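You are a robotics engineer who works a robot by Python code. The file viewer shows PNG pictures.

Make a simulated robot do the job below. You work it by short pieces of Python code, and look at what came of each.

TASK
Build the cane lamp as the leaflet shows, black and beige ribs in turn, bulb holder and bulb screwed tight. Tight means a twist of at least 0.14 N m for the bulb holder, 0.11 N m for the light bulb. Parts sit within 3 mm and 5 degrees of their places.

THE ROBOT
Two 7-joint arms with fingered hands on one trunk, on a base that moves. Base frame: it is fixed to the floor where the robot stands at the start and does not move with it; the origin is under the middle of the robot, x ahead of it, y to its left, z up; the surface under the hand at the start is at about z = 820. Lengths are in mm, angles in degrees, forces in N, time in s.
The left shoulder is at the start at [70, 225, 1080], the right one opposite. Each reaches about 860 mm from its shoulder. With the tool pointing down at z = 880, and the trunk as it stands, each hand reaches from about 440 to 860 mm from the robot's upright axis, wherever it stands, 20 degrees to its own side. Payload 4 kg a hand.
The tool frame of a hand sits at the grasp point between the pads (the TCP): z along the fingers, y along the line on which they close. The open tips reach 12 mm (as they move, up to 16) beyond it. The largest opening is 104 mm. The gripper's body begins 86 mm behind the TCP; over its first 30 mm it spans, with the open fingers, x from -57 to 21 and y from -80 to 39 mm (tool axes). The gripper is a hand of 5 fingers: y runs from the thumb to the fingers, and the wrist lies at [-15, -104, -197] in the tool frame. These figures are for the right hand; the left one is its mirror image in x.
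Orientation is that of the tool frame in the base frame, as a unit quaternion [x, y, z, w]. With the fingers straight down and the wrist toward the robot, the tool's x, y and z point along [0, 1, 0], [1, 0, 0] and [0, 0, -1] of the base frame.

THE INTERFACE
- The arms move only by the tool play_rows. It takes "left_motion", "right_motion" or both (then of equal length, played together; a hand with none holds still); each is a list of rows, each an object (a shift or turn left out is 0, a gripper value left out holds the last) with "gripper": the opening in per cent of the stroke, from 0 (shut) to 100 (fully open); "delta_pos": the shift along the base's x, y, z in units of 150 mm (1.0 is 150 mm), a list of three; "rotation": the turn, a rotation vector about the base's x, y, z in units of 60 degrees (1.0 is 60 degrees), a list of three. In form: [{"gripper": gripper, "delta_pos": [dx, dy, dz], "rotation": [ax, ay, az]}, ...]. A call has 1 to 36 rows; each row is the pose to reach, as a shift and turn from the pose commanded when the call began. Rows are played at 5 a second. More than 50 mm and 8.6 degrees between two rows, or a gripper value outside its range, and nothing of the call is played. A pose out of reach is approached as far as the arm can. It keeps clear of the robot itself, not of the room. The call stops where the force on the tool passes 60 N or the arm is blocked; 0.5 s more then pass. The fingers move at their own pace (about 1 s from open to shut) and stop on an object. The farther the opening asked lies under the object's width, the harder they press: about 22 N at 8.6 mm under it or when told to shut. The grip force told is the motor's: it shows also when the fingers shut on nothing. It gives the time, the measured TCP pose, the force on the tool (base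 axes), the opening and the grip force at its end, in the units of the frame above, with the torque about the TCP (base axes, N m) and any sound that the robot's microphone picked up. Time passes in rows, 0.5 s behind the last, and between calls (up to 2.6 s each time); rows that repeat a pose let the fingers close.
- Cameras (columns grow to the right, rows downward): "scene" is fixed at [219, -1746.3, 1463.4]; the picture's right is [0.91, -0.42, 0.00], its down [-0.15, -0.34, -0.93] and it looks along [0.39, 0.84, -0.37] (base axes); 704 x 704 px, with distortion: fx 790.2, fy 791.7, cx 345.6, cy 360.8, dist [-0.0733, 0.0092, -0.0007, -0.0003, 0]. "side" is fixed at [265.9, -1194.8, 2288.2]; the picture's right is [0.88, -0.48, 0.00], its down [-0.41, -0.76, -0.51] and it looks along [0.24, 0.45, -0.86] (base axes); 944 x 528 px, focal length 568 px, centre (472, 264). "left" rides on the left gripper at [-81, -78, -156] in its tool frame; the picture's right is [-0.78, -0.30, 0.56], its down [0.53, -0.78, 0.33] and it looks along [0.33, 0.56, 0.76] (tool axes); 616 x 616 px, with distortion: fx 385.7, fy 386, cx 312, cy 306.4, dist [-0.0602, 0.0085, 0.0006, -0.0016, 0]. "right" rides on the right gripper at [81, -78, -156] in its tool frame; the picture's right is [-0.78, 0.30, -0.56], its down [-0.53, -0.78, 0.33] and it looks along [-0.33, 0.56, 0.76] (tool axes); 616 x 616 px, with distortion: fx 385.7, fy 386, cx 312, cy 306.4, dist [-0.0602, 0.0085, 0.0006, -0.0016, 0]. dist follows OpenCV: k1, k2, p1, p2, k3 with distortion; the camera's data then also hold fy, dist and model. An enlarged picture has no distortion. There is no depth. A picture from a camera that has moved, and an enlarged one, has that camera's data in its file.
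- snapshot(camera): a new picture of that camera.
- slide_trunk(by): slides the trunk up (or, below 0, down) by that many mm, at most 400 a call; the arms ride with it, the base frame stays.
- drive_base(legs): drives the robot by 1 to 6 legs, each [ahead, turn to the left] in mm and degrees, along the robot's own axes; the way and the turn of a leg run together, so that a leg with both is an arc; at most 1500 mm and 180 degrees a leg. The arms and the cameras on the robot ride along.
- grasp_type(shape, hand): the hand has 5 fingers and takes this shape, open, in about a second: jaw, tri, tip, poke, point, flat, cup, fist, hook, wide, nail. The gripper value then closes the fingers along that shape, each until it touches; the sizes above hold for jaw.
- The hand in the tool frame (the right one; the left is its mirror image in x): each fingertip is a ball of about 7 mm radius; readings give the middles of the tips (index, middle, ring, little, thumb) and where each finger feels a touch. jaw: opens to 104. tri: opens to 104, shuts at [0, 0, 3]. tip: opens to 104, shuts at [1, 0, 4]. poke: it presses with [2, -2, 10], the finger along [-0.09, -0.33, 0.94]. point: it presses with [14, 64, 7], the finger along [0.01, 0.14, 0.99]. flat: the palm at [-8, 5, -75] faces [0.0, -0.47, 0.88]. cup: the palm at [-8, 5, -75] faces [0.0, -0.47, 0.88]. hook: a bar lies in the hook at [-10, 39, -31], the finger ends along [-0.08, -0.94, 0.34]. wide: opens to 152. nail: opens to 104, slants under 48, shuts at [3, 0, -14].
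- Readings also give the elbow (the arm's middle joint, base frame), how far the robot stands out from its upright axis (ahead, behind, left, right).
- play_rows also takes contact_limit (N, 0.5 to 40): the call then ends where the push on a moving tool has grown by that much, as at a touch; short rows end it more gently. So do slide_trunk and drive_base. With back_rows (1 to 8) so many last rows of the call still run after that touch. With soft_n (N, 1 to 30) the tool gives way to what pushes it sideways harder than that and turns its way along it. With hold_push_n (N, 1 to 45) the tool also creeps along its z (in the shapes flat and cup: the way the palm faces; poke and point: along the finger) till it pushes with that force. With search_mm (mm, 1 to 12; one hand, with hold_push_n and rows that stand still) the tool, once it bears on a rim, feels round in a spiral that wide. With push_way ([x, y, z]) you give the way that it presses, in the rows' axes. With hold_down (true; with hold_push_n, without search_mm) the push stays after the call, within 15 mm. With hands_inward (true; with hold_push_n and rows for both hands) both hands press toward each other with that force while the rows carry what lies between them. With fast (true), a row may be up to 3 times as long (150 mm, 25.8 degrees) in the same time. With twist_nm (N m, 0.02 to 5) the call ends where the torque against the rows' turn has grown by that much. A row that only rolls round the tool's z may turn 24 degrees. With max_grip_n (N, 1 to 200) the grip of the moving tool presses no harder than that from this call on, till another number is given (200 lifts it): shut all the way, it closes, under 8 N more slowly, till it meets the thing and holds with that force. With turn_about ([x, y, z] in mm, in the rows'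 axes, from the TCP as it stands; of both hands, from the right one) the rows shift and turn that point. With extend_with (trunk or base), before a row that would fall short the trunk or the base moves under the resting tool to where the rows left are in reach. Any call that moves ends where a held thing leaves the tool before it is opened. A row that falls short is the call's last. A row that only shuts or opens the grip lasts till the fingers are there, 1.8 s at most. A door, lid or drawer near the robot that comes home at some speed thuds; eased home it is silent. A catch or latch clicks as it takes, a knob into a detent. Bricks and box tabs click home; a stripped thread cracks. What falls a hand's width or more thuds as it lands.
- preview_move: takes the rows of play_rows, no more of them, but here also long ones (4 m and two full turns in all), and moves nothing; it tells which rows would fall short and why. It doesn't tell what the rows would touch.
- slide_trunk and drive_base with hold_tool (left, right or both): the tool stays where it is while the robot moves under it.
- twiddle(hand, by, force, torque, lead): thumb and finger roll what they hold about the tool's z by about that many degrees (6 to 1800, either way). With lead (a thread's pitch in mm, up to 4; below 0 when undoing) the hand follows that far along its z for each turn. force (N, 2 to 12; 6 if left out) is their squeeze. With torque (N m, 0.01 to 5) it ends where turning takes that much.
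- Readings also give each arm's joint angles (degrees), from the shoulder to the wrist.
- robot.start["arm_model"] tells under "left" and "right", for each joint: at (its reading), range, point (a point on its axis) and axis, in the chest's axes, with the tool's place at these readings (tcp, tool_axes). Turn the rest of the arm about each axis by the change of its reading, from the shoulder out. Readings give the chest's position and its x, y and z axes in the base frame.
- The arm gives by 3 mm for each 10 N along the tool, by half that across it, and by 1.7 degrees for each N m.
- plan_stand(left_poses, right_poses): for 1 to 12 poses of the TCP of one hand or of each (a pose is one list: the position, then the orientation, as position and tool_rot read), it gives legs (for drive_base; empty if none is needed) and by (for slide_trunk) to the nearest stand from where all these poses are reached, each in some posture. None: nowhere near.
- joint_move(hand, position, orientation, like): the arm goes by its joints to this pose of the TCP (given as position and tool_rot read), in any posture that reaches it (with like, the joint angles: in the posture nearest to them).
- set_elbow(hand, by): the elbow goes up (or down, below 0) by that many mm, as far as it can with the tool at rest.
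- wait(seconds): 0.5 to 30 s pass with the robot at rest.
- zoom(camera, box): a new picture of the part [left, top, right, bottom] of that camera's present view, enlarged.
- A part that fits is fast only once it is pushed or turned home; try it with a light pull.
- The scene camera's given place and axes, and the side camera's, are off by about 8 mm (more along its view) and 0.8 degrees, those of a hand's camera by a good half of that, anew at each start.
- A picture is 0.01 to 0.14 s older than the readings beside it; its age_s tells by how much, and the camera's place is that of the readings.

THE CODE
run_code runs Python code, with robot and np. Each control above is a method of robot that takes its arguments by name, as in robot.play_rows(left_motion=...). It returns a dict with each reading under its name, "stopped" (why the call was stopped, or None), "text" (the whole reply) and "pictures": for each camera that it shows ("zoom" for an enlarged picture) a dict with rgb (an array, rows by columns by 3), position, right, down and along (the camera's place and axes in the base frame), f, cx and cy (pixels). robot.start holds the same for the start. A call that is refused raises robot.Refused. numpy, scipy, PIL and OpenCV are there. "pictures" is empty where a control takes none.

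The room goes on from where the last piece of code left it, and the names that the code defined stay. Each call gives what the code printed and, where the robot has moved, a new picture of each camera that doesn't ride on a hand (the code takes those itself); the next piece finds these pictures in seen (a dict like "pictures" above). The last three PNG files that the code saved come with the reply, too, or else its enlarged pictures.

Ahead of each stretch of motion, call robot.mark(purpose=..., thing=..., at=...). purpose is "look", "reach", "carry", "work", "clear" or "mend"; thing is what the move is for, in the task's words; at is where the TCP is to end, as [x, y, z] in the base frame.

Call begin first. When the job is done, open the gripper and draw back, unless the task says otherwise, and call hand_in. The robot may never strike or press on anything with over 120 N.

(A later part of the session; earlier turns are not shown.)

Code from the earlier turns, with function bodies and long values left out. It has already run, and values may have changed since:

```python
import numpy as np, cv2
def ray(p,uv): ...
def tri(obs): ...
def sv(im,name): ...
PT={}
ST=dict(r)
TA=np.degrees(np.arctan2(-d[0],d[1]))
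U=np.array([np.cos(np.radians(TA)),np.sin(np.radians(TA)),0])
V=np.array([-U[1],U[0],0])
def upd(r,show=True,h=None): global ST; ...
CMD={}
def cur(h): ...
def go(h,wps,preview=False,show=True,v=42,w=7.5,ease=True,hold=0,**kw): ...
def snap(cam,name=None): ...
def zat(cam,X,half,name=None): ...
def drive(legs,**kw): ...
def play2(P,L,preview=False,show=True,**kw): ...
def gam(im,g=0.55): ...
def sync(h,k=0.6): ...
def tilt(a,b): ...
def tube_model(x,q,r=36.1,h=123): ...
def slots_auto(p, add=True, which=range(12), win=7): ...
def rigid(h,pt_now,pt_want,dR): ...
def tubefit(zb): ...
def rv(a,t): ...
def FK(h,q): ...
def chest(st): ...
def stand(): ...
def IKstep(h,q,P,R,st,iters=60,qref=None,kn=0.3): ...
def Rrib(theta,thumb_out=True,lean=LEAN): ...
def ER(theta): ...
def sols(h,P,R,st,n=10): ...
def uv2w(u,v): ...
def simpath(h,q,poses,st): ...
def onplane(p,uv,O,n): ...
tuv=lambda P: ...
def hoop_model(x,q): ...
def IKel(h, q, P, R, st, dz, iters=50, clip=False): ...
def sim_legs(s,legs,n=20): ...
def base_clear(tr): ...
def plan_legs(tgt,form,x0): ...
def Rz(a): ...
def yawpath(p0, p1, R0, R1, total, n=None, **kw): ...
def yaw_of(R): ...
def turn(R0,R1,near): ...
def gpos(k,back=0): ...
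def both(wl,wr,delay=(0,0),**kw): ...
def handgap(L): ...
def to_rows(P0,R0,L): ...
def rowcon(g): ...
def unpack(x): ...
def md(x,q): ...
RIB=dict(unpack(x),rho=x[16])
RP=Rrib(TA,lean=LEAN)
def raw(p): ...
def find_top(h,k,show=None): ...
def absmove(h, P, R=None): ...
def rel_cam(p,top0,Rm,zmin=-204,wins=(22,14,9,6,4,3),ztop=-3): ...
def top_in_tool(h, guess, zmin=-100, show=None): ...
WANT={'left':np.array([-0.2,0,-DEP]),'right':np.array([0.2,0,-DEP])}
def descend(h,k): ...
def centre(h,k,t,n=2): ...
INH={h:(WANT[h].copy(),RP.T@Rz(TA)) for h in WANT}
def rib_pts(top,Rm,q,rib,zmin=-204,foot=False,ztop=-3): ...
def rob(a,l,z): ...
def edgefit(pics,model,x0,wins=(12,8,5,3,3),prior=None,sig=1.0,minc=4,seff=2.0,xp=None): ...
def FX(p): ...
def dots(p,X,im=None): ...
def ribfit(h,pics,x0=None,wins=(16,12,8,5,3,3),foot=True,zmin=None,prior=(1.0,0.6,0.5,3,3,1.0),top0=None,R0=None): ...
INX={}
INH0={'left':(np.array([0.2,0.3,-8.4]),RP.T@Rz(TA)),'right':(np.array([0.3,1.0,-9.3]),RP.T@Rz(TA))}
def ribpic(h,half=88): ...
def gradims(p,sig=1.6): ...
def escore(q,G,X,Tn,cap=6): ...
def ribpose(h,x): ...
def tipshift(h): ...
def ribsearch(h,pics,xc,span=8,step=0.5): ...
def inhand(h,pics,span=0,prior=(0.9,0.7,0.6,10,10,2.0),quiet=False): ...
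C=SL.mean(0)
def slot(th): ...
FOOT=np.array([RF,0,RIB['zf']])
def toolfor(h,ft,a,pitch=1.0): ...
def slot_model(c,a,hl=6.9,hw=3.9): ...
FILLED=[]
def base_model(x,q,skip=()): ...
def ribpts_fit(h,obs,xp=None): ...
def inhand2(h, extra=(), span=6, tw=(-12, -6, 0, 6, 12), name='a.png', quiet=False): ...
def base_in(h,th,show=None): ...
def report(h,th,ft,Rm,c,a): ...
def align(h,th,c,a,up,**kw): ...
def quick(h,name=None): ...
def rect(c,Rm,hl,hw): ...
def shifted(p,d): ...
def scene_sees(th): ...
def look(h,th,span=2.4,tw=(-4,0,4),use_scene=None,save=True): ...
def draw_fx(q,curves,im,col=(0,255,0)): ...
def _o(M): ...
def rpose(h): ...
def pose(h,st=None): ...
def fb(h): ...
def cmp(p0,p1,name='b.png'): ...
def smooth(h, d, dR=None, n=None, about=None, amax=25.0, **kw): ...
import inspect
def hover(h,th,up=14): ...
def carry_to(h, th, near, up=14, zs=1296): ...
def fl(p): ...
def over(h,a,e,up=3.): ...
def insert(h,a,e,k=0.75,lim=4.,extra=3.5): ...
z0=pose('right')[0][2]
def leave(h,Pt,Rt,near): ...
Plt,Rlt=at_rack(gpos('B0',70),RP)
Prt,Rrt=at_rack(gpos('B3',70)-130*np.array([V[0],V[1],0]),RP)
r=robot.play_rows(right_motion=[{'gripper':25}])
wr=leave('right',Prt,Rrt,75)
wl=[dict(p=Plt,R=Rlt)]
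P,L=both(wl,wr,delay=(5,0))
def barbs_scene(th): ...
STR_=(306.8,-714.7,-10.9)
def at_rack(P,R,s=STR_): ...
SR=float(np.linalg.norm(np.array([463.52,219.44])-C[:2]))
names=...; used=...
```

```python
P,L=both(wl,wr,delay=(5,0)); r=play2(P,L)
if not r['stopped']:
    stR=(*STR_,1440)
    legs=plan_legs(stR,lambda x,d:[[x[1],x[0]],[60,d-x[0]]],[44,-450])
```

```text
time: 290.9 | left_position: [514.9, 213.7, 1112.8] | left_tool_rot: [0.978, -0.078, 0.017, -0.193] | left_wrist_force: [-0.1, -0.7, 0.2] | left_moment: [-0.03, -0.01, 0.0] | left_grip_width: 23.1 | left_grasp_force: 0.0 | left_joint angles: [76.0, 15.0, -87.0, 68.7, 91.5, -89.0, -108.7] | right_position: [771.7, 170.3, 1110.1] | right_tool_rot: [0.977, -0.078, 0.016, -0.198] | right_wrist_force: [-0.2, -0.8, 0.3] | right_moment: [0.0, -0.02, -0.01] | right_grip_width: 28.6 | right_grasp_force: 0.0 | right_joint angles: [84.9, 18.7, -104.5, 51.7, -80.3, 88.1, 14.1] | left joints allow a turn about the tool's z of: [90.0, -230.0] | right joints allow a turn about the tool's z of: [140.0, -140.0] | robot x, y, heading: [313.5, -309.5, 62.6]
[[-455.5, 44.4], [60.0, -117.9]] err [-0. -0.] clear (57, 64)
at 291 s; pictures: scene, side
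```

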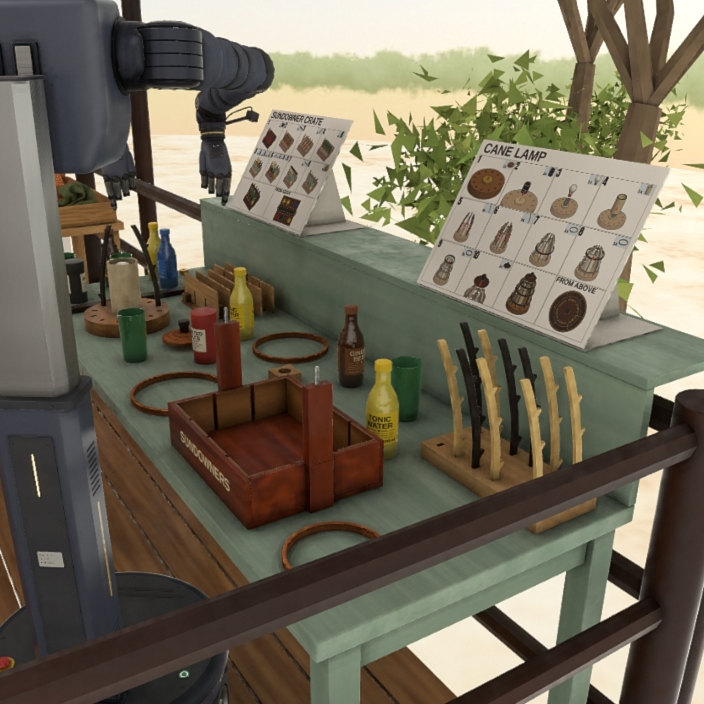

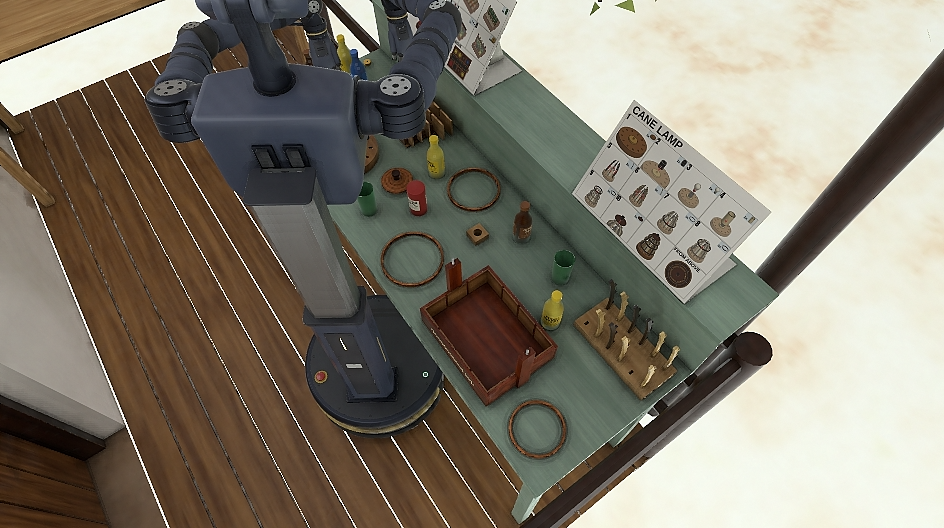

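```python
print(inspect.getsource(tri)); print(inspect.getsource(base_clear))
s1=FX(robot.snapshot(camera='scene')['pictures']['scene']); s2=FX(robot.snapshot(camera='side')['pictures']['side'])
for a_,b_ in (((416,281),(572,192)),((579,348),(686,303)),((480,139),(634,99)),((670,165),(771,212))):
    o1,d1=ray(s1,a_) if len(inspect.signature(ray).parameters)==2 else ray(s1,*a_)
    o2,d2=ray(s2,b_) if len(inspect.signature(ray).parameters)==2 else ray(s2,*b_)
    t=np.linalg.lstsq(np.c_[d1,-d2],o2-o1,rcond=None)[0]; X=(o1+t[0]*d1+o2+t[1]*d2)/2; print(X,'u,v',X[:2]@U[:2],X[:2]@V[:2])
```

```text
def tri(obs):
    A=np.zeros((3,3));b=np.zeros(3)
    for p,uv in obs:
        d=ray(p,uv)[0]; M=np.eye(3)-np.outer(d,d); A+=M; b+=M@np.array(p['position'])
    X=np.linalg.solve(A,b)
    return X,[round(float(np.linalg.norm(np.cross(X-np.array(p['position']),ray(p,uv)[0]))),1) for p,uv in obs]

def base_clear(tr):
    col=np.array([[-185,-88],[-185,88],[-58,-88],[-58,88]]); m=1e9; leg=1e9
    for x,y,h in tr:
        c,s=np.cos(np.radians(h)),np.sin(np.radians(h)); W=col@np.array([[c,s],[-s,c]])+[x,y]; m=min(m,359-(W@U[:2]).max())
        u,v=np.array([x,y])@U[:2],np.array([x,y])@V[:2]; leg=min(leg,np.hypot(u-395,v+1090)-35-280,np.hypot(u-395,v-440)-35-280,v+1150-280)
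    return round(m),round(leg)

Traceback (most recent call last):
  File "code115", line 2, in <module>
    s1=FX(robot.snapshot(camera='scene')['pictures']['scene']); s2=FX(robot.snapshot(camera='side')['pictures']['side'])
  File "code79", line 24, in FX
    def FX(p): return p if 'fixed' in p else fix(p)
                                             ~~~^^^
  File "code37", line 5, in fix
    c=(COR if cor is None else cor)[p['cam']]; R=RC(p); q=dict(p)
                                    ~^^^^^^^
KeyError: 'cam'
at 291 s; pictures: none, as the robot has not moved
```

```python
s1=FX(snap('scene')); s2=FX(snap('side'))
for a_,b_ in (((416,281),(572,192)),((579,348),(686,303)),((480,139),(634,99)),((670,165),(771,212))):
    X,er_=tri([(s1,a_),(s2,b_)]); print(X,er_,'u,v',X[:2]@U[:2],X[:2]@V[:2])
tr=sim_legs(stand(),legs); pr=Rz(-stand()[2])@(pose('right')[0]-[*stand()[:2],0])
print(pr,max(((np.array([x,y,0])+Rz(h)@pr)[:2]@U[:2]) for x,y,h in tr))
```

```text
[ 966.36 -467.53 1035.98] [0.5, 0.5] u,v 899.4667503061606 -585.9958429038255
[1016.51 -886.99 1036.57] [4.6, 4.6] u,v 896.1696690750155 -1008.4306430528077
[1109.51 -451.58 1296.07] [3.6, 3.6] u,v 1043.489343315897 -588.2769765313996
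[1163.45 -869.81 1297.93] [1.1, 1.1] u,v 1044.104888044787 -1009.9698204520053
[ 636.09 -186.85 1109.13] 859.3625818798904
at 291 s; pictures: none, as the robot has not moved
```

```python
robot.mark(purpose='reach',thing='black rib',at=fl(gpos('B0')))
r=drive(legs); print(stand())
print(pose('left')[0]-gpos('B0',70))
top=find_top('left','B0',show='a.png')
```

```text
time: 298.7 | left_position: [864.3, -754.4, 1113.4] | left_tool_rot: [0.737, -0.647, 0.131, -0.146] | left_wrist_force: [1.1, -0.1, -0.1] | left_moment: [-0.03, -0.01, 0.0] | left_grip_width: 23.1 | left_grasp_force: 0.0 | left_joint angles: [75.8, 15.2, -86.8, 68.9, 91.3, -89.0, -108.7] | right_position: [897.5, -1013.8, 1110.4] | right_tool_rot: [0.736, -0.647, 0.133, -0.148] | right_wrist_force: [0.2, 0.6, -0.3] | right_moment: [0.0, 0.01, 0.02] | right_grip_width: 28.6 | right_grasp_force: 0.0 | right_joint angles: [84.8, 18.7, -104.5, 51.8, -80.4, 88.0, 14.3] | robot x, y, heading: [305.9, -713.3, -10.5]
(305.9, -713.3, -10.5, 1447.4)
[1.3  5.47 1.63]
left B0 top off [ 0.98 -0.07 -0.05  0.02] {'n': 107, 'med': 0.26, 'inl': 0.94}
at 299 s; pictures: scene, side, a.png
```

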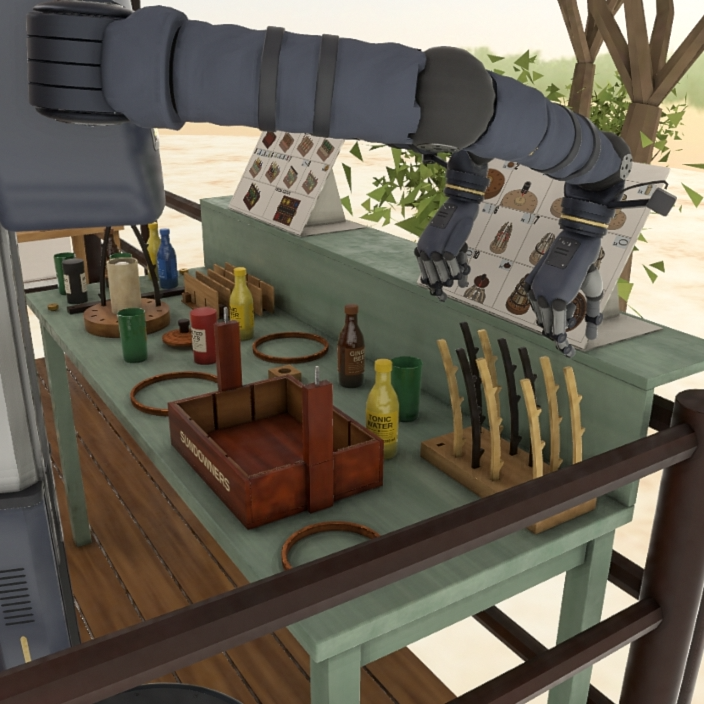

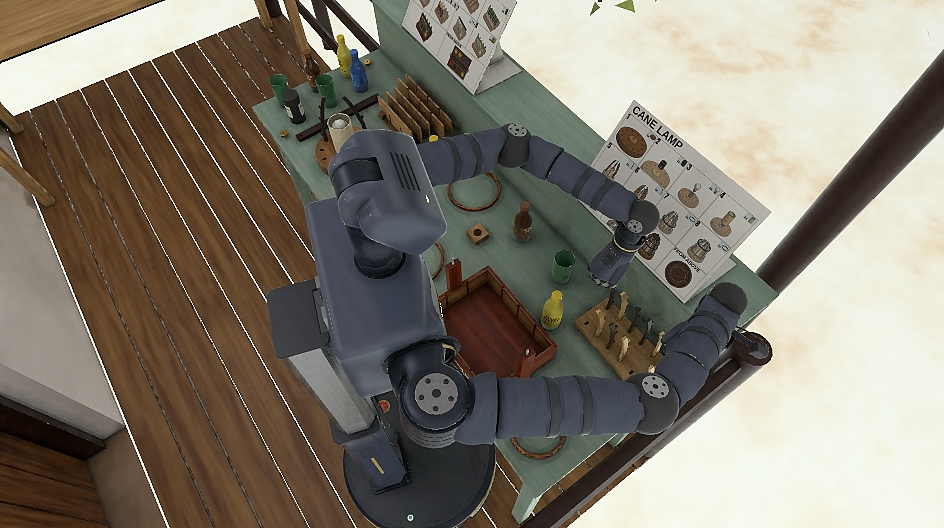

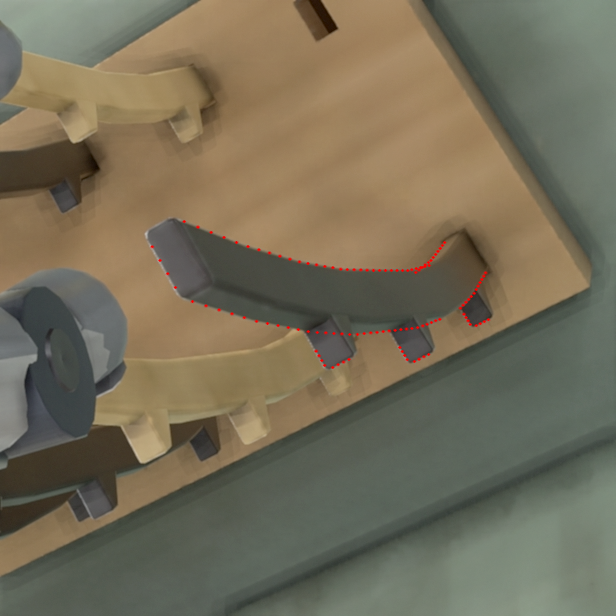

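```python
t=descend('left','B0')
t=centre('left','B0',t)
print(ST['left_wrist_force'],ST['left_fingertips'])
```

```text
left B0 top off [ 0.98 -0.07 -0.06  0.02] {'n': 107, 'med': 0.27, 'inl': 0.94}
left top in tool [-0.35  2.04 -6.  ] {'n': 100, 'med': 0.37, 'inl': 0.98}
left top in tool [-0.53 -0.41 -7.76] {'n': 100, 'med': 0.5, 'inl': 0.97}
[-0.4, 0.3, -0.5] [[0.3, 19.7, 4.3], [8.7, -3.9, -47.1], [24.9, -7.6, -55.5], [36.1, -8.4, -61.9], [0.6, -21.0, 2.2]]
at 301 s; pictures: scene, side, a.png
```

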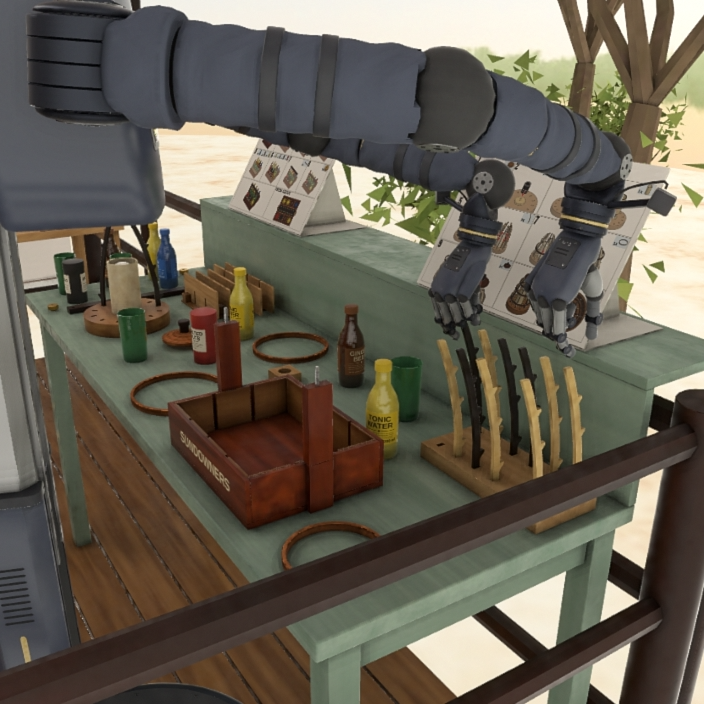

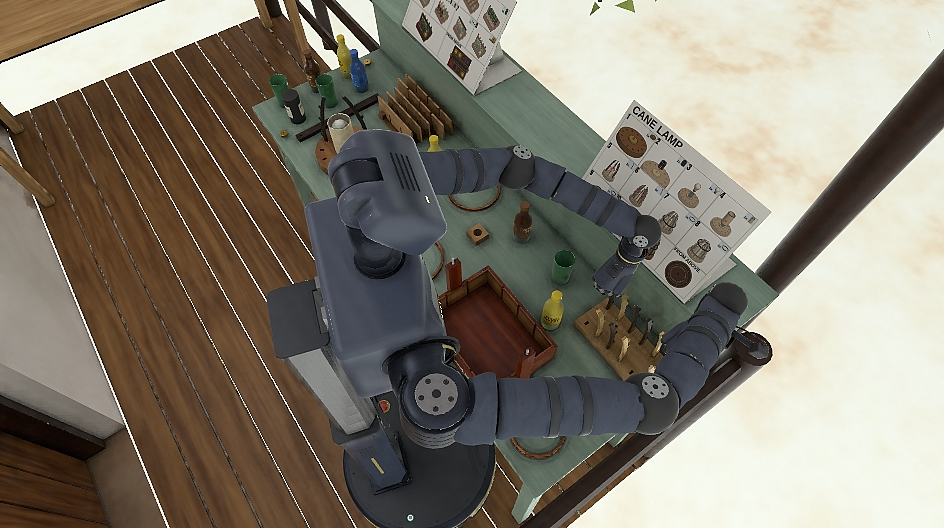

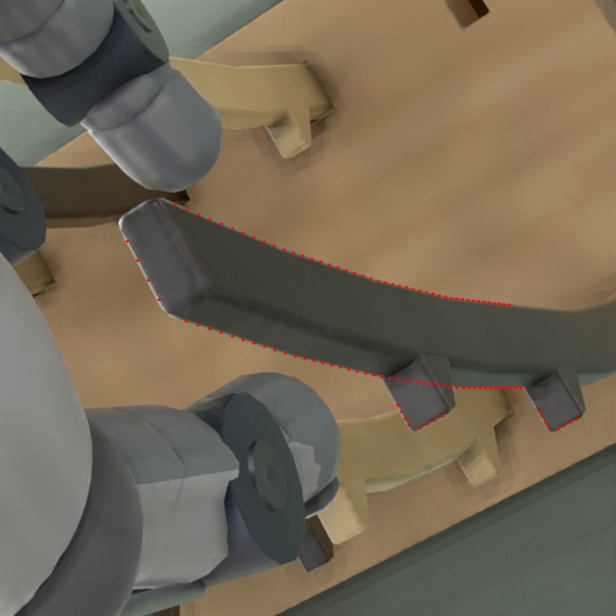

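```python
RIN=RP.T@Rz(TA)
def took(h,k):
    t=top_in_tool(h,PT[k],show='a.png'); P,R=pose(h)
    INH0[h]=(t,R.T@Rz(TA)); INH[h]=INH0[h]; INX[h]=np.zeros(6)
    print('tips',ST[h+'_fingertips'][0],ST[h+'_fingertips'][4],'width',ST[h+'_grip_width'],'force',ST[h+'_grasp_force'],ST.get(h+'_touch'))
r=robot.play_rows(left_motion=[{'gripper':0}]*2,max_grip_n=7); upd(r,True,'left')
took('left','B0')
```

```text
time: 302.1 | left_position: [891.3, -755.9, 1047.4] | left_tool_rot: [0.738, -0.647, 0.129, -0.144] | left_wrist_force: [0.2, -0.6, -0.2] | left_mean force: [0.06, 0.03, 0.41] | left_moment: [0.01, -0.01, 0.01] | left_grip_width: 6.7 | left_grasp_force: 7.1 | left_touch: [[-1.3, 5.9, 3.5], -, -, -, [0.2, -7.5, 2.3]] | left_joint angles: [70.6, 9.2, -87.7, 53.2, 88.1, -84.6, -118.7] | left joints allow a turn about the tool's z of: [80.0, -210.0] | robot x, y, heading: [305.8, -713.2, -10.5]
left top in tool [-0.27 -0.77 -7.8 ] {'n': 91, 'med': 0.25, 'inl': 0.87}
tips [-0.7, 9.1, 3.9] [0.2, -13.0, 2.9] width 6.7 force 7.1 [[-1.3, 5.9, 3.5], None, None, None, [0.2, -7.5, 2.3]]
at 302 s; pictures: scene, side, a.png
```

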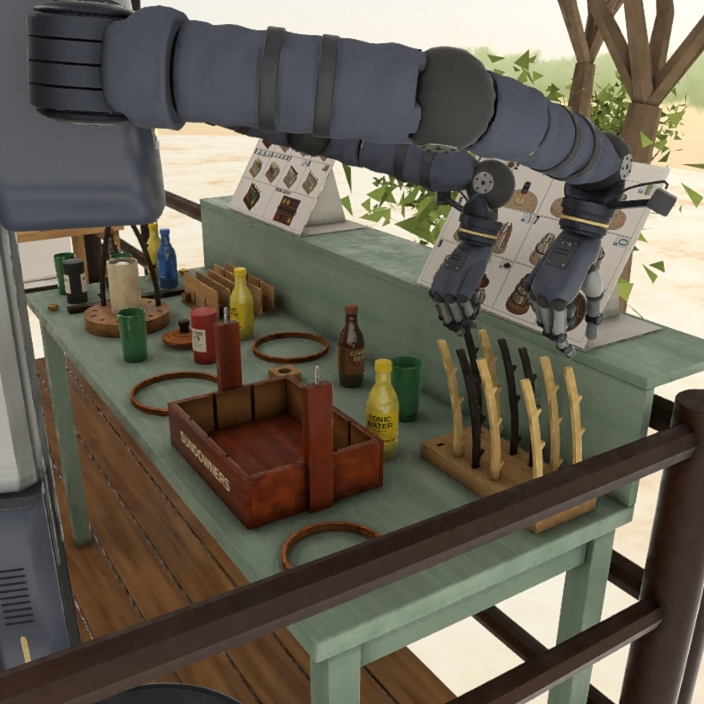

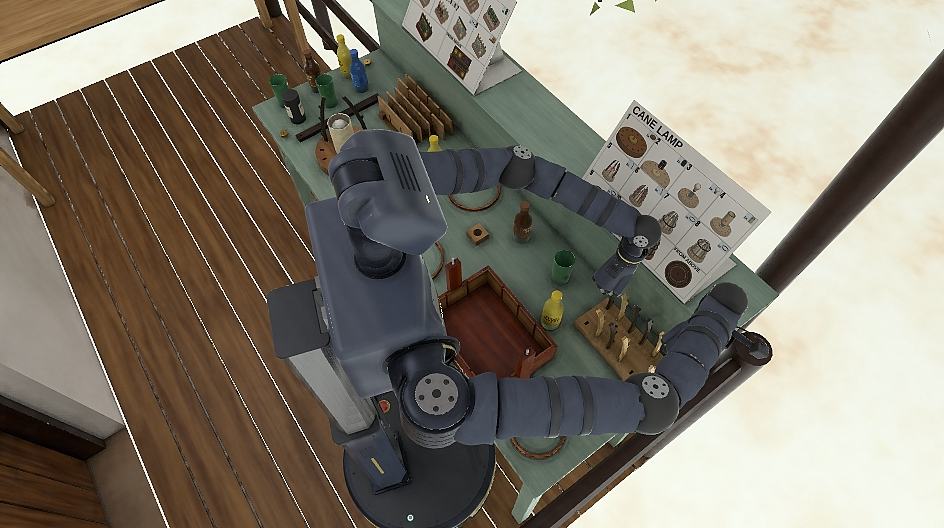

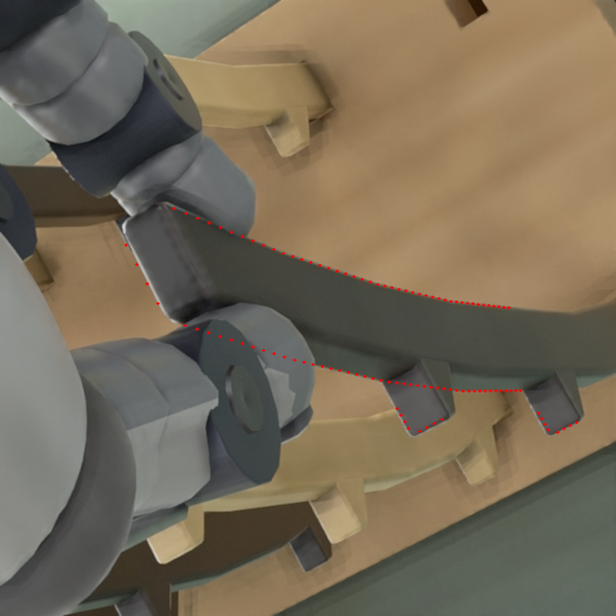

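```python
def lift(h,to,zs=1275):
    P0,R0=cur(h); return [dict(p=P0+[0,0,30],v=14,blend=0),dict(p=[P0[0],P0[1],zs],blend=35),dict(p=to)]
wl=lift('left',rob(500,170,1296)); wr=[dict(absmove('right',gpos('B3',55),RP),g=25)]
P,L=both(wl,wr,delay=(0,8)); print(handgap(L)); r=play2(P,L,preview=True)
if 'every row' in r['text']:
    robot.mark(purpose='carry',thing='black rib',at=fl(wl[-1]['p']))
    r=play2(P,L); inhand2('left',name='b.png'); top=find_top('right','B3',show='a.png')
```

```text
137
13 rows; every row is in reach
left fingertips at the last pose, as now bent (base frame): [[821.0, -638.0, 1293.0], [812.0, -649.0, 1348.0], [815.0, -665.0, 1357.0], [815.0, -676.0, 1363.0], [841.0, -636.0, 1302.0]]
right fingertips at the last pose, as now bent (base frame): [[869.0, -891.0, 1088.0], [870.0, -881.0, 1145.0], [867.0, -865.0, 1154.0], [865.0, -854.0, 1160.0], [906.0, -885.0, 1105.0]]
time: 305.2 | left_position: [825.6, -636.3, 1302.8] | left_tool_rot: [0.736, -0.648, 0.129, -0.145] | left_wrist_force: [-0.5, 0.0, -0.3] | left_moment: [-0.01, 0.0, 0.03] | left_grip_width: 5.4 | left_grasp_force: 6.6 | left_touch: [[-1.0, 5.4, 3.9], -, -, -, [0.6, -7.7, 2.8]] | left_joint angles: [92.7, 37.4, -80.3, 94.9, 107.8, -104.3, -100.8] | right_position: [885.3, -889.5, 1101.3] | right_tool_rot: [0.737, -0.648, 0.129, -0.144] | right_wrist_force: [-0.2, -0.2, 0.1] | right_moment: [0.01, -0.03, 0.0] | right_grip_width: 28.6 | right_grasp_force: 0.0 | right_joint angles: [83.4, 7.6, -103.6, 53.8, -79.9, 87.5, 27.5] | left joints allow a turn about the tool's z of: [90.0, -240.0] | right joints allow a turn about the tool's z of: [120.0, -150.0] | robot x, y, heading: [305.8, -713.2, -10.5]
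left t=305.2 change [ 0.35  0.52 -0.16 -0.28 -0.99 -0.11] {'n': 115, 'med': 0.26, 'inl': 0.96} 642 foot [ 873.72 -629.37 1082.22] tips [-1.0, 10.5, 4.4] [0.2, -12.0, 2.8]
right B3 top off [ 0.43 -1.04  0.02 -0.03] {'n': 104, 'med': 0.51, 'inl': 0.96}
at 305 s; pictures: scene, side, b.png, a.png
```

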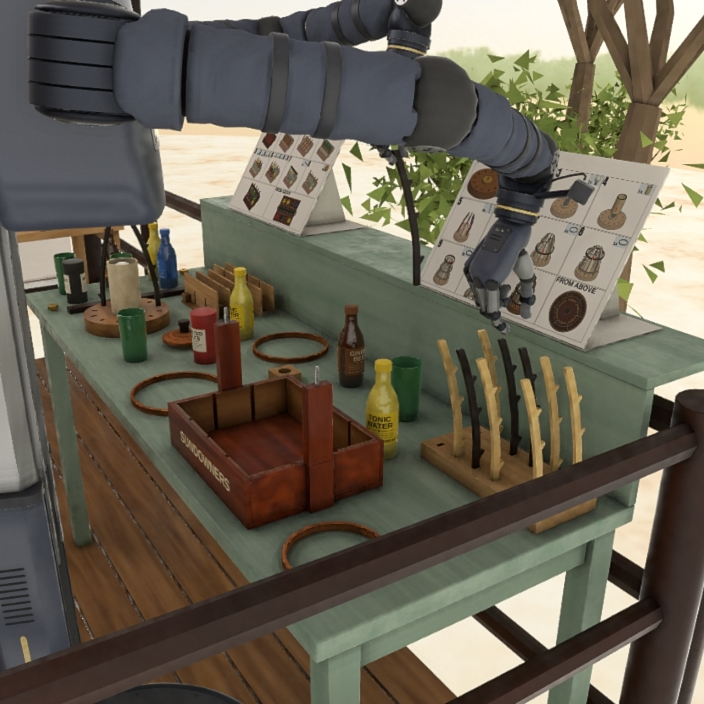

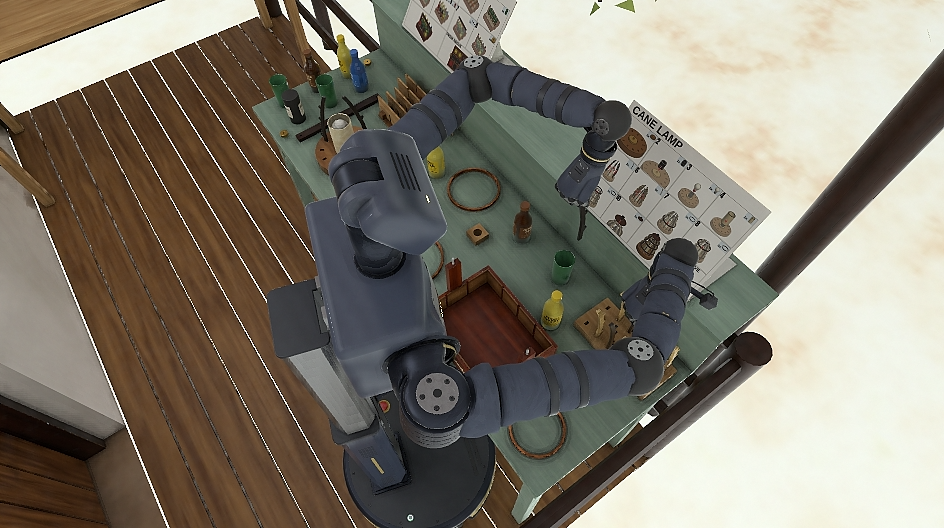

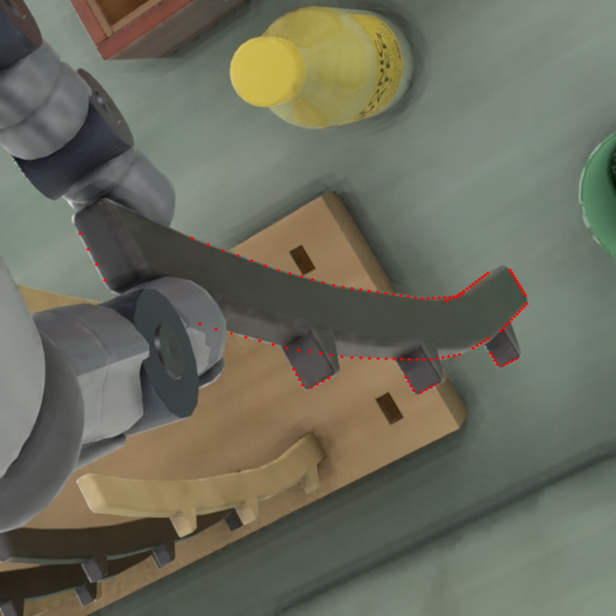

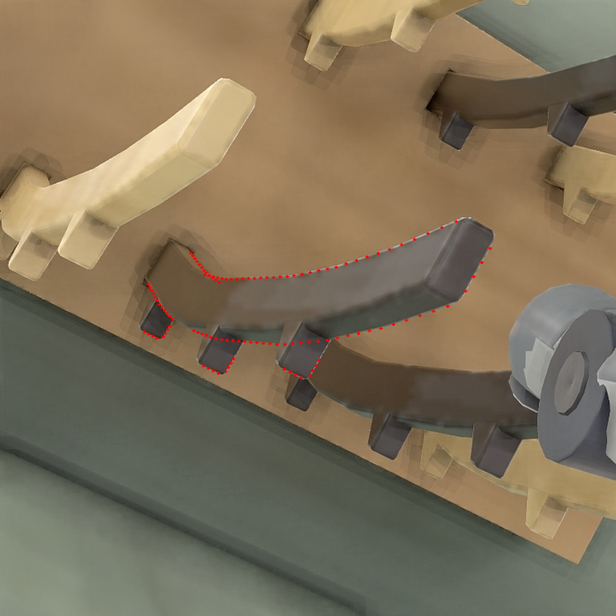

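```python
def centre(h,k,t,n=2):
    for i in range(n):
        e=t-WANT[h]
        if abs(e[0])<1.2 and abs(e[1])<2.6 and abs(e[2])<2.6: break
        P0,R0=cur(h); go(h,[dict(p=P0+R0@e)],ease=False,show=False); t=top_in_tool(h,PT[k],show='a.png')
    return t
def pick(h,k,thing):
    robot.mark(purpose='reach',thing=thing,at=fl(gpos(k)))
    t=descend(h,k); t=centre(h,k,t); e=t-WANT[h]
    if abs(e[0])<1.6 and abs(e[1])<3 and abs(e[2])<3:
        r=robot.play_rows(**{h+'_motion':[{'gripper':0}]*2},max_grip_n=7); upd(r,False); took(h,k); return True
    print('NOT CENTRED',e); return False
pick('right','B3','black rib')
```

```text
right B3 top off [ 0.43 -1.04  0.01 -0.03] {'n': 105, 'med': 0.52, 'inl': 0.92}
right top in tool [ 1.28  0.29 -9.25] {'n': 99, 'med': 0.49, 'inl': 0.93}
right top in tool [ 0.67  0.03 -8.98] {'n': 93, 'med': 0.47, 'inl': 0.85}
tips [1.2, 9.9, 4.1] [-0.1, -12.2, 1.7] width 10.7 force 7.4 [[0.4, 5.7, 3.9], None, None, None, [-0.1, -6.0, 1.7]]
at 309 s; pictures: scene, side, a.png
```

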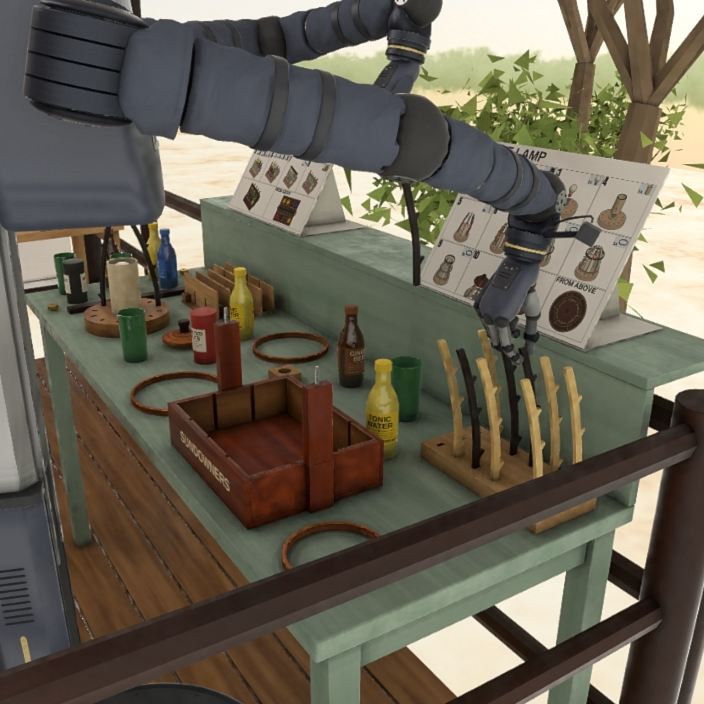

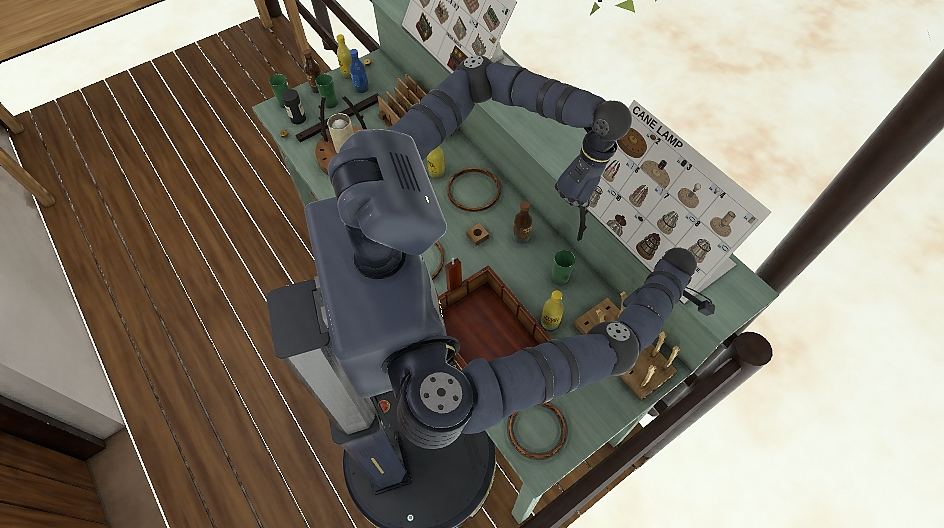

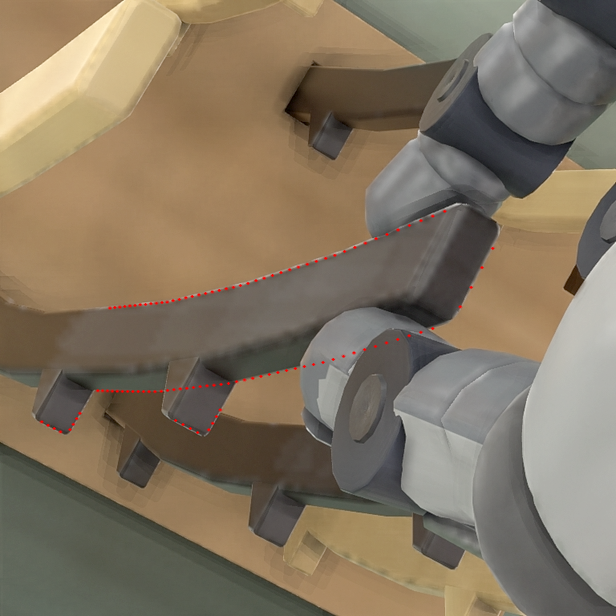

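```python
wr=lift('right',rob(490,-270,1296),zs=1290)
r=go('right',wr,preview=True)
if 'every row' in r['text']:
    robot.mark(purpose='carry',thing='black rib',at=fl(wr[-1]['p']))
    r=go('right',wr); inhand2('right',name='b.png')
    STL=(313.5,-309.5,63.5,1440)
    legs=plan_legs(STL,lambda x,d:[[-60,x[0]],[x[1],d-x[0]]],[115,440])
```

```text
15 rows; every row is in reach
right fingertips at the last pose, as now bent (base frame): [[729.0, -1070.0, 1292.0], [719.0, -1062.0, 1350.0], [718.0, -1045.0, 1359.0], [715.0, -1034.0, 1364.0], [750.0, -1066.0, 1302.0]]
time: 312.2 | right_position: [737.8, -1066.9, 1299.2] | right_tool_rot: [0.737, -0.647, 0.129, -0.15] | right_wrist_force: [0.3, 0.3, 0.3] | right_moment: [-0.01, 0.0, 0.0] | right_grip_width: 11.1 | right_grasp_force: 7.1 | right_touch: [[0.8, 5.6, 3.9], -, -, -, [-0.7, -5.6, 2.5]] | right_joint angles: [104.1, 51.2, -96.1, 100.1, -72.7, 105.4, 31.9] | right joints allow a turn about the tool's z of: [150.0, -190.0] | robot x, y, heading: [305.8, -713.2, -10.5]
right t=312.2 change [-0.07 -0.66  0.4  -0.66 -0.86  2.79] {'n': 110, 'med': 0.48, 'inl': 0.88} 562 foot [  782.19 -1063.13  1080.2 ] tips [1.2, 9.9, 4.1] [-0.5, -10.9, 2.0]
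[[-60.0, 116.2], [452.9, -42.2]] err [-0.  0.] clear (46, 66)
at 312 s; pictures: scene, side, b.png
```

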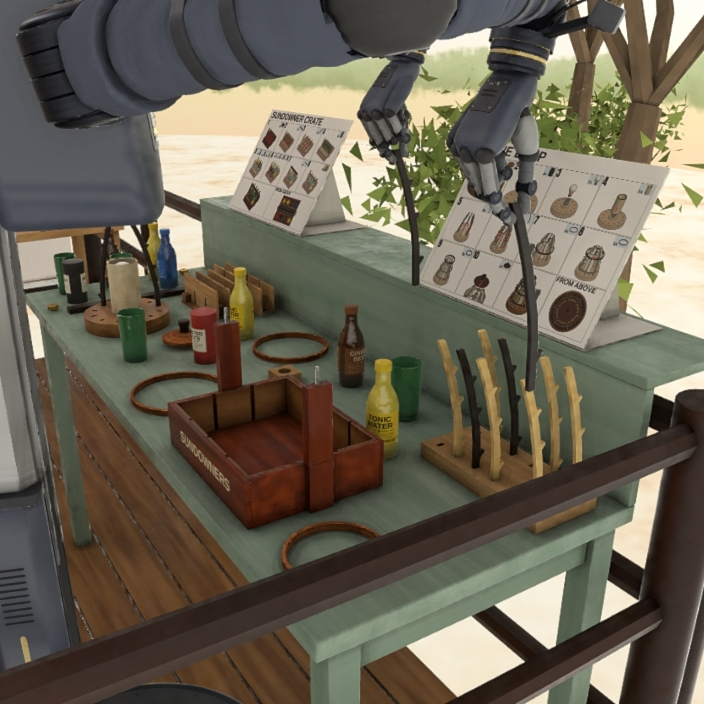

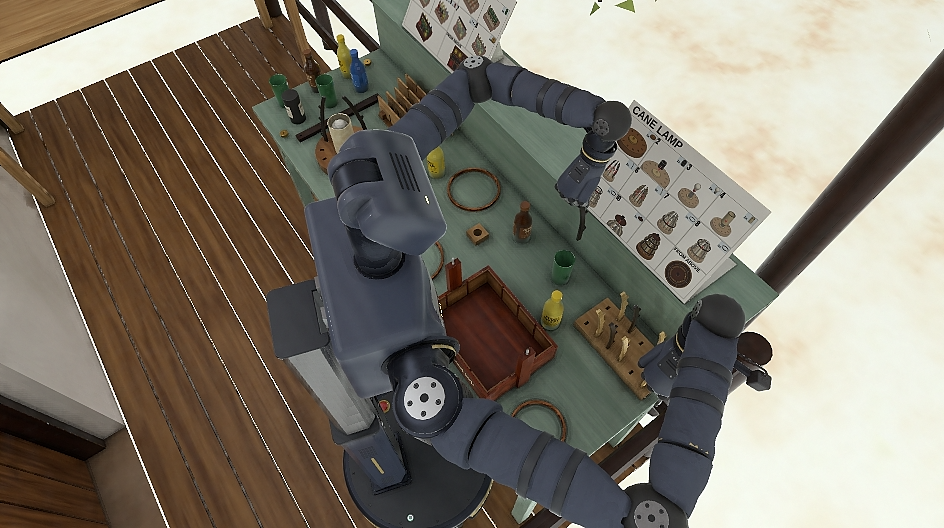

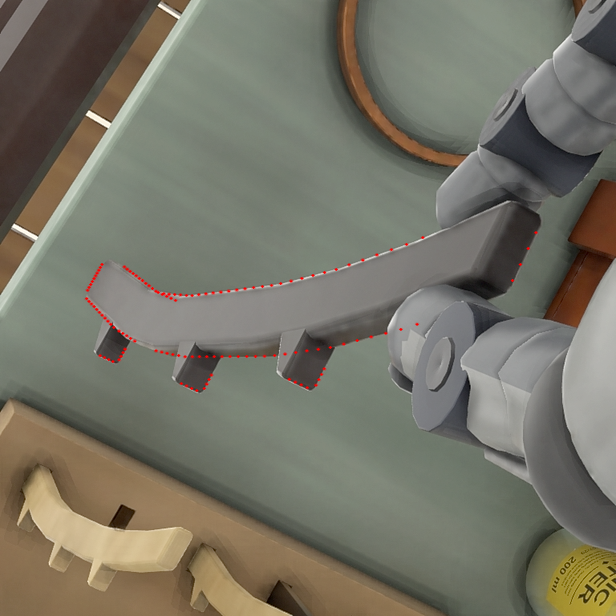

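```python
robot.mark(purpose='carry',thing='black rib',at=fl(hover('left',65)[0]))
r=drive(legs); print(stand())
inhand2('left',name='a.png'); inhand2('right',name='b.png')
wl=carry_to('left',65,-15,up=16,zs=1290); r=go('left',wl,preview=True)
```

```text
time: 320.5 | left_position: [379.4, 214.0, 1301.7] | left_tool_rot: [0.978, -0.07, 0.014, -0.196] | left_wrist_force: [0.6, 0.2, 0.1] | left_moment: [-0.04, -0.01, 0.01] | left_grip_width: 5.1 | left_grasp_force: 6.9 | left_touch: [[-0.6, 4.0, 4.2], -, -, -, [-0.4, -8.5, 2.6]] | left_joint angles: [92.7, 37.3, -80.0, 94.9, 107.5, -104.4, -100.7] | right_position: [770.9, 13.7, 1297.7] | right_tool_rot: [0.978, -0.071, 0.012, -0.196] | right_wrist_force: [-0.7, -0.9, 0.1] | right_moment: [-0.01, 0.05, 0.0] | right_grip_width: 9.1 | right_grasp_force: 7.5 | right_touch: [[1.1, 6.4, 4.4], -, -, -, [0.9, -6.3, 2.9]] | right_joint angles: [105.7, 51.0, -97.9, 99.8, -71.9, 104.8, 31.5] | robot x, y, heading: [309.6, -308.9, 63.5]
(309.6, -308.9, 63.5, 1445.4)
left t=320.5 change [ 1.57  0.54  0.35  0.21 -0.36 -1.81] {'n': 112, 'med': 0.48, 'inl': 0.88} 608 foot [ 385.84  262.3  1083.09] tips [-1.2, 8.8, 3.9] [0.5, -13.0, 2.9]
right t=320.5 change [ 0.87 -0.89  0.05 -0.29  1.47  1.11] {'n': 115, 'med': 0.44, 'inl': 0.9} 618 foot [ 777.77   50.14 1078.34] tips [0.8, 10.3, 4.3] [0.2, -11.8, 2.8]
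11 rows; every row is in reach
left fingertips at the last pose, as now bent (base frame): [[522.0, 180.0, 1085.0], [526.0, 165.0, 1148.0], [540.0, 159.0, 1154.0], [551.0, 154.0, 1161.0], [531.0, 199.0, 1094.0]]
at 321 s; pictures: scene, side, a.png, b.png
```

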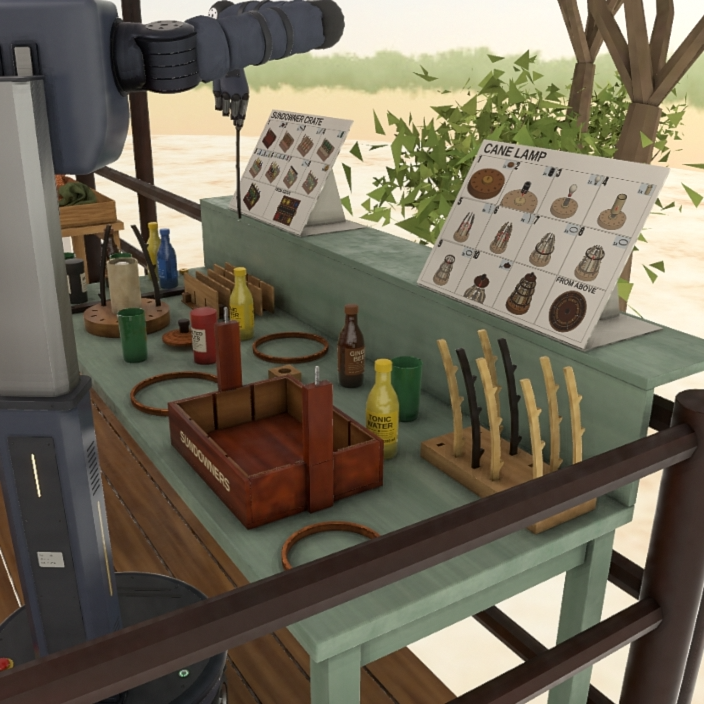

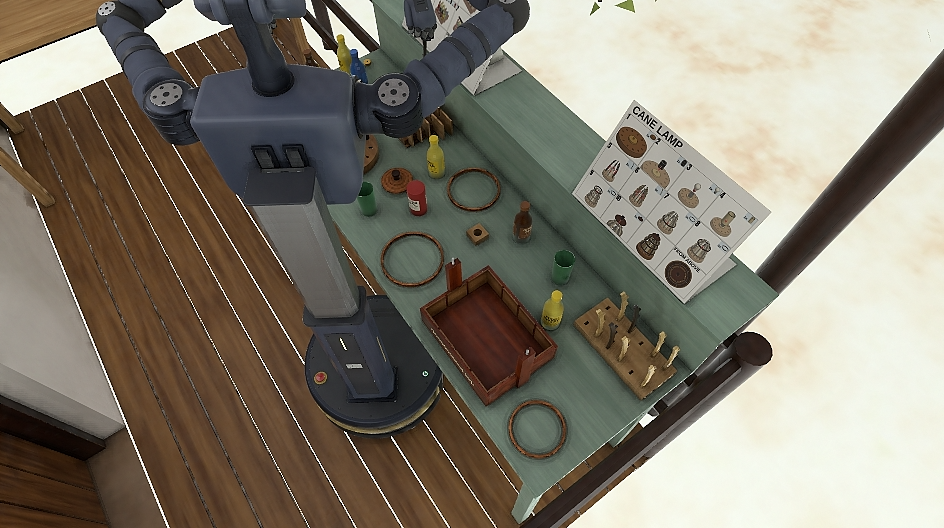

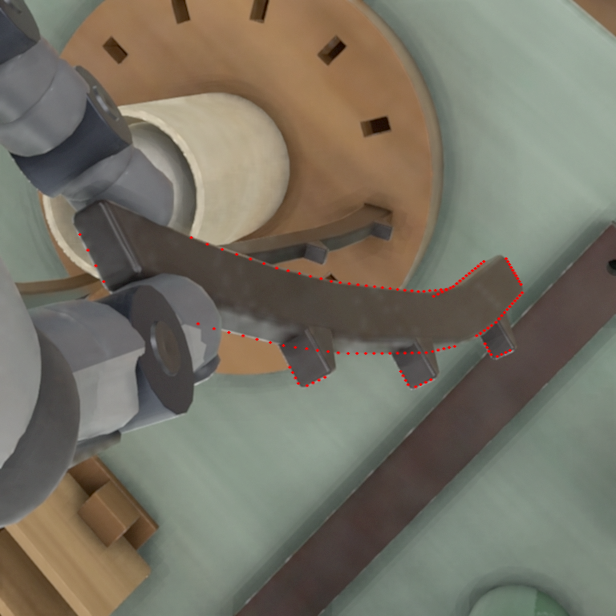

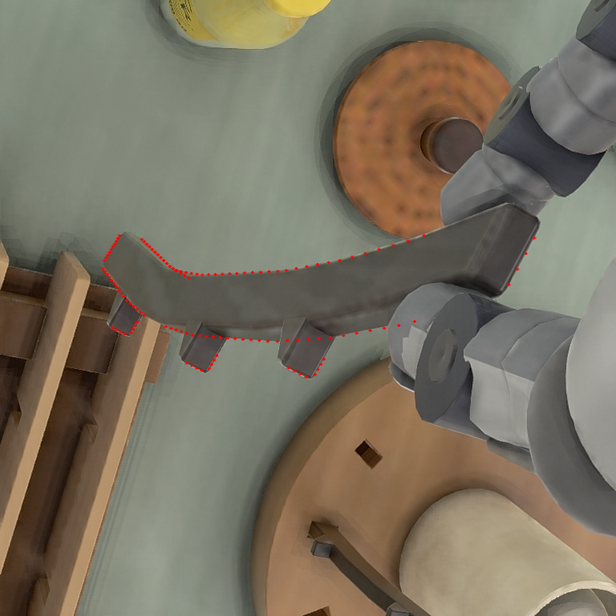

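```python
wl=carry_to('left',65,-15,up=12,zs=1290)
r=go('left',wl,v=34)
inhand2('left',name=None); c,a,e,ang=look('left',65)
```

```text
time: 324.2 | left_position: [526.1, 183.1, 1087.3] | left_tool_rot: [0.964, -0.194, 0.04, -0.178] | left_wrist_force: [-0.4, 0.9, -1.0] | left_moment: [-0.03, 0.0, 0.03] | left_grip_width: 5.6 | left_grasp_force: 6.9 | left_touch: [[-0.7, 4.7, 5.2], -, -, -, [-0.7, -7.9, 2.9]] | left_joint angles: [76.6, 10.1, -93.0, 67.3, 94.0, -87.6, -119.8] | left joints allow a turn about the tool's z of: [90.0, -230.0] | robot x, y, heading: [309.4, -309.2, 63.4]
left t=324.2 change [ 1.43  1.11  0.46 -1.19 -0.37  4.08] {'n': 114, 'med': 0.38, 'inl': 0.94} 618 foot [543.01 223.45 867.14] tips [-1.0, 8.3, 3.6] [-1.7, -13.1, 2.9]
base off [ 0.82 -0.14 -0.02  0.59] {'n': 161, 'med': 0.25, 'inl': 0.96}
left t=324.2 change [ 1.56  0.92 -0.9  -1.04 -0.4   3.3 ] {'n': 199, 'med': 0.49, 'inl': 0.88} 700 tips [-1.0, 8.3, 3.6] [-1.7, -13.1, 2.9]
foot vs slot (out,side,up) [-2.96 -0.1  11.25] angles [-1.22  0.09  5.34]
at 324 s; pictures: scene, side, a.png
```

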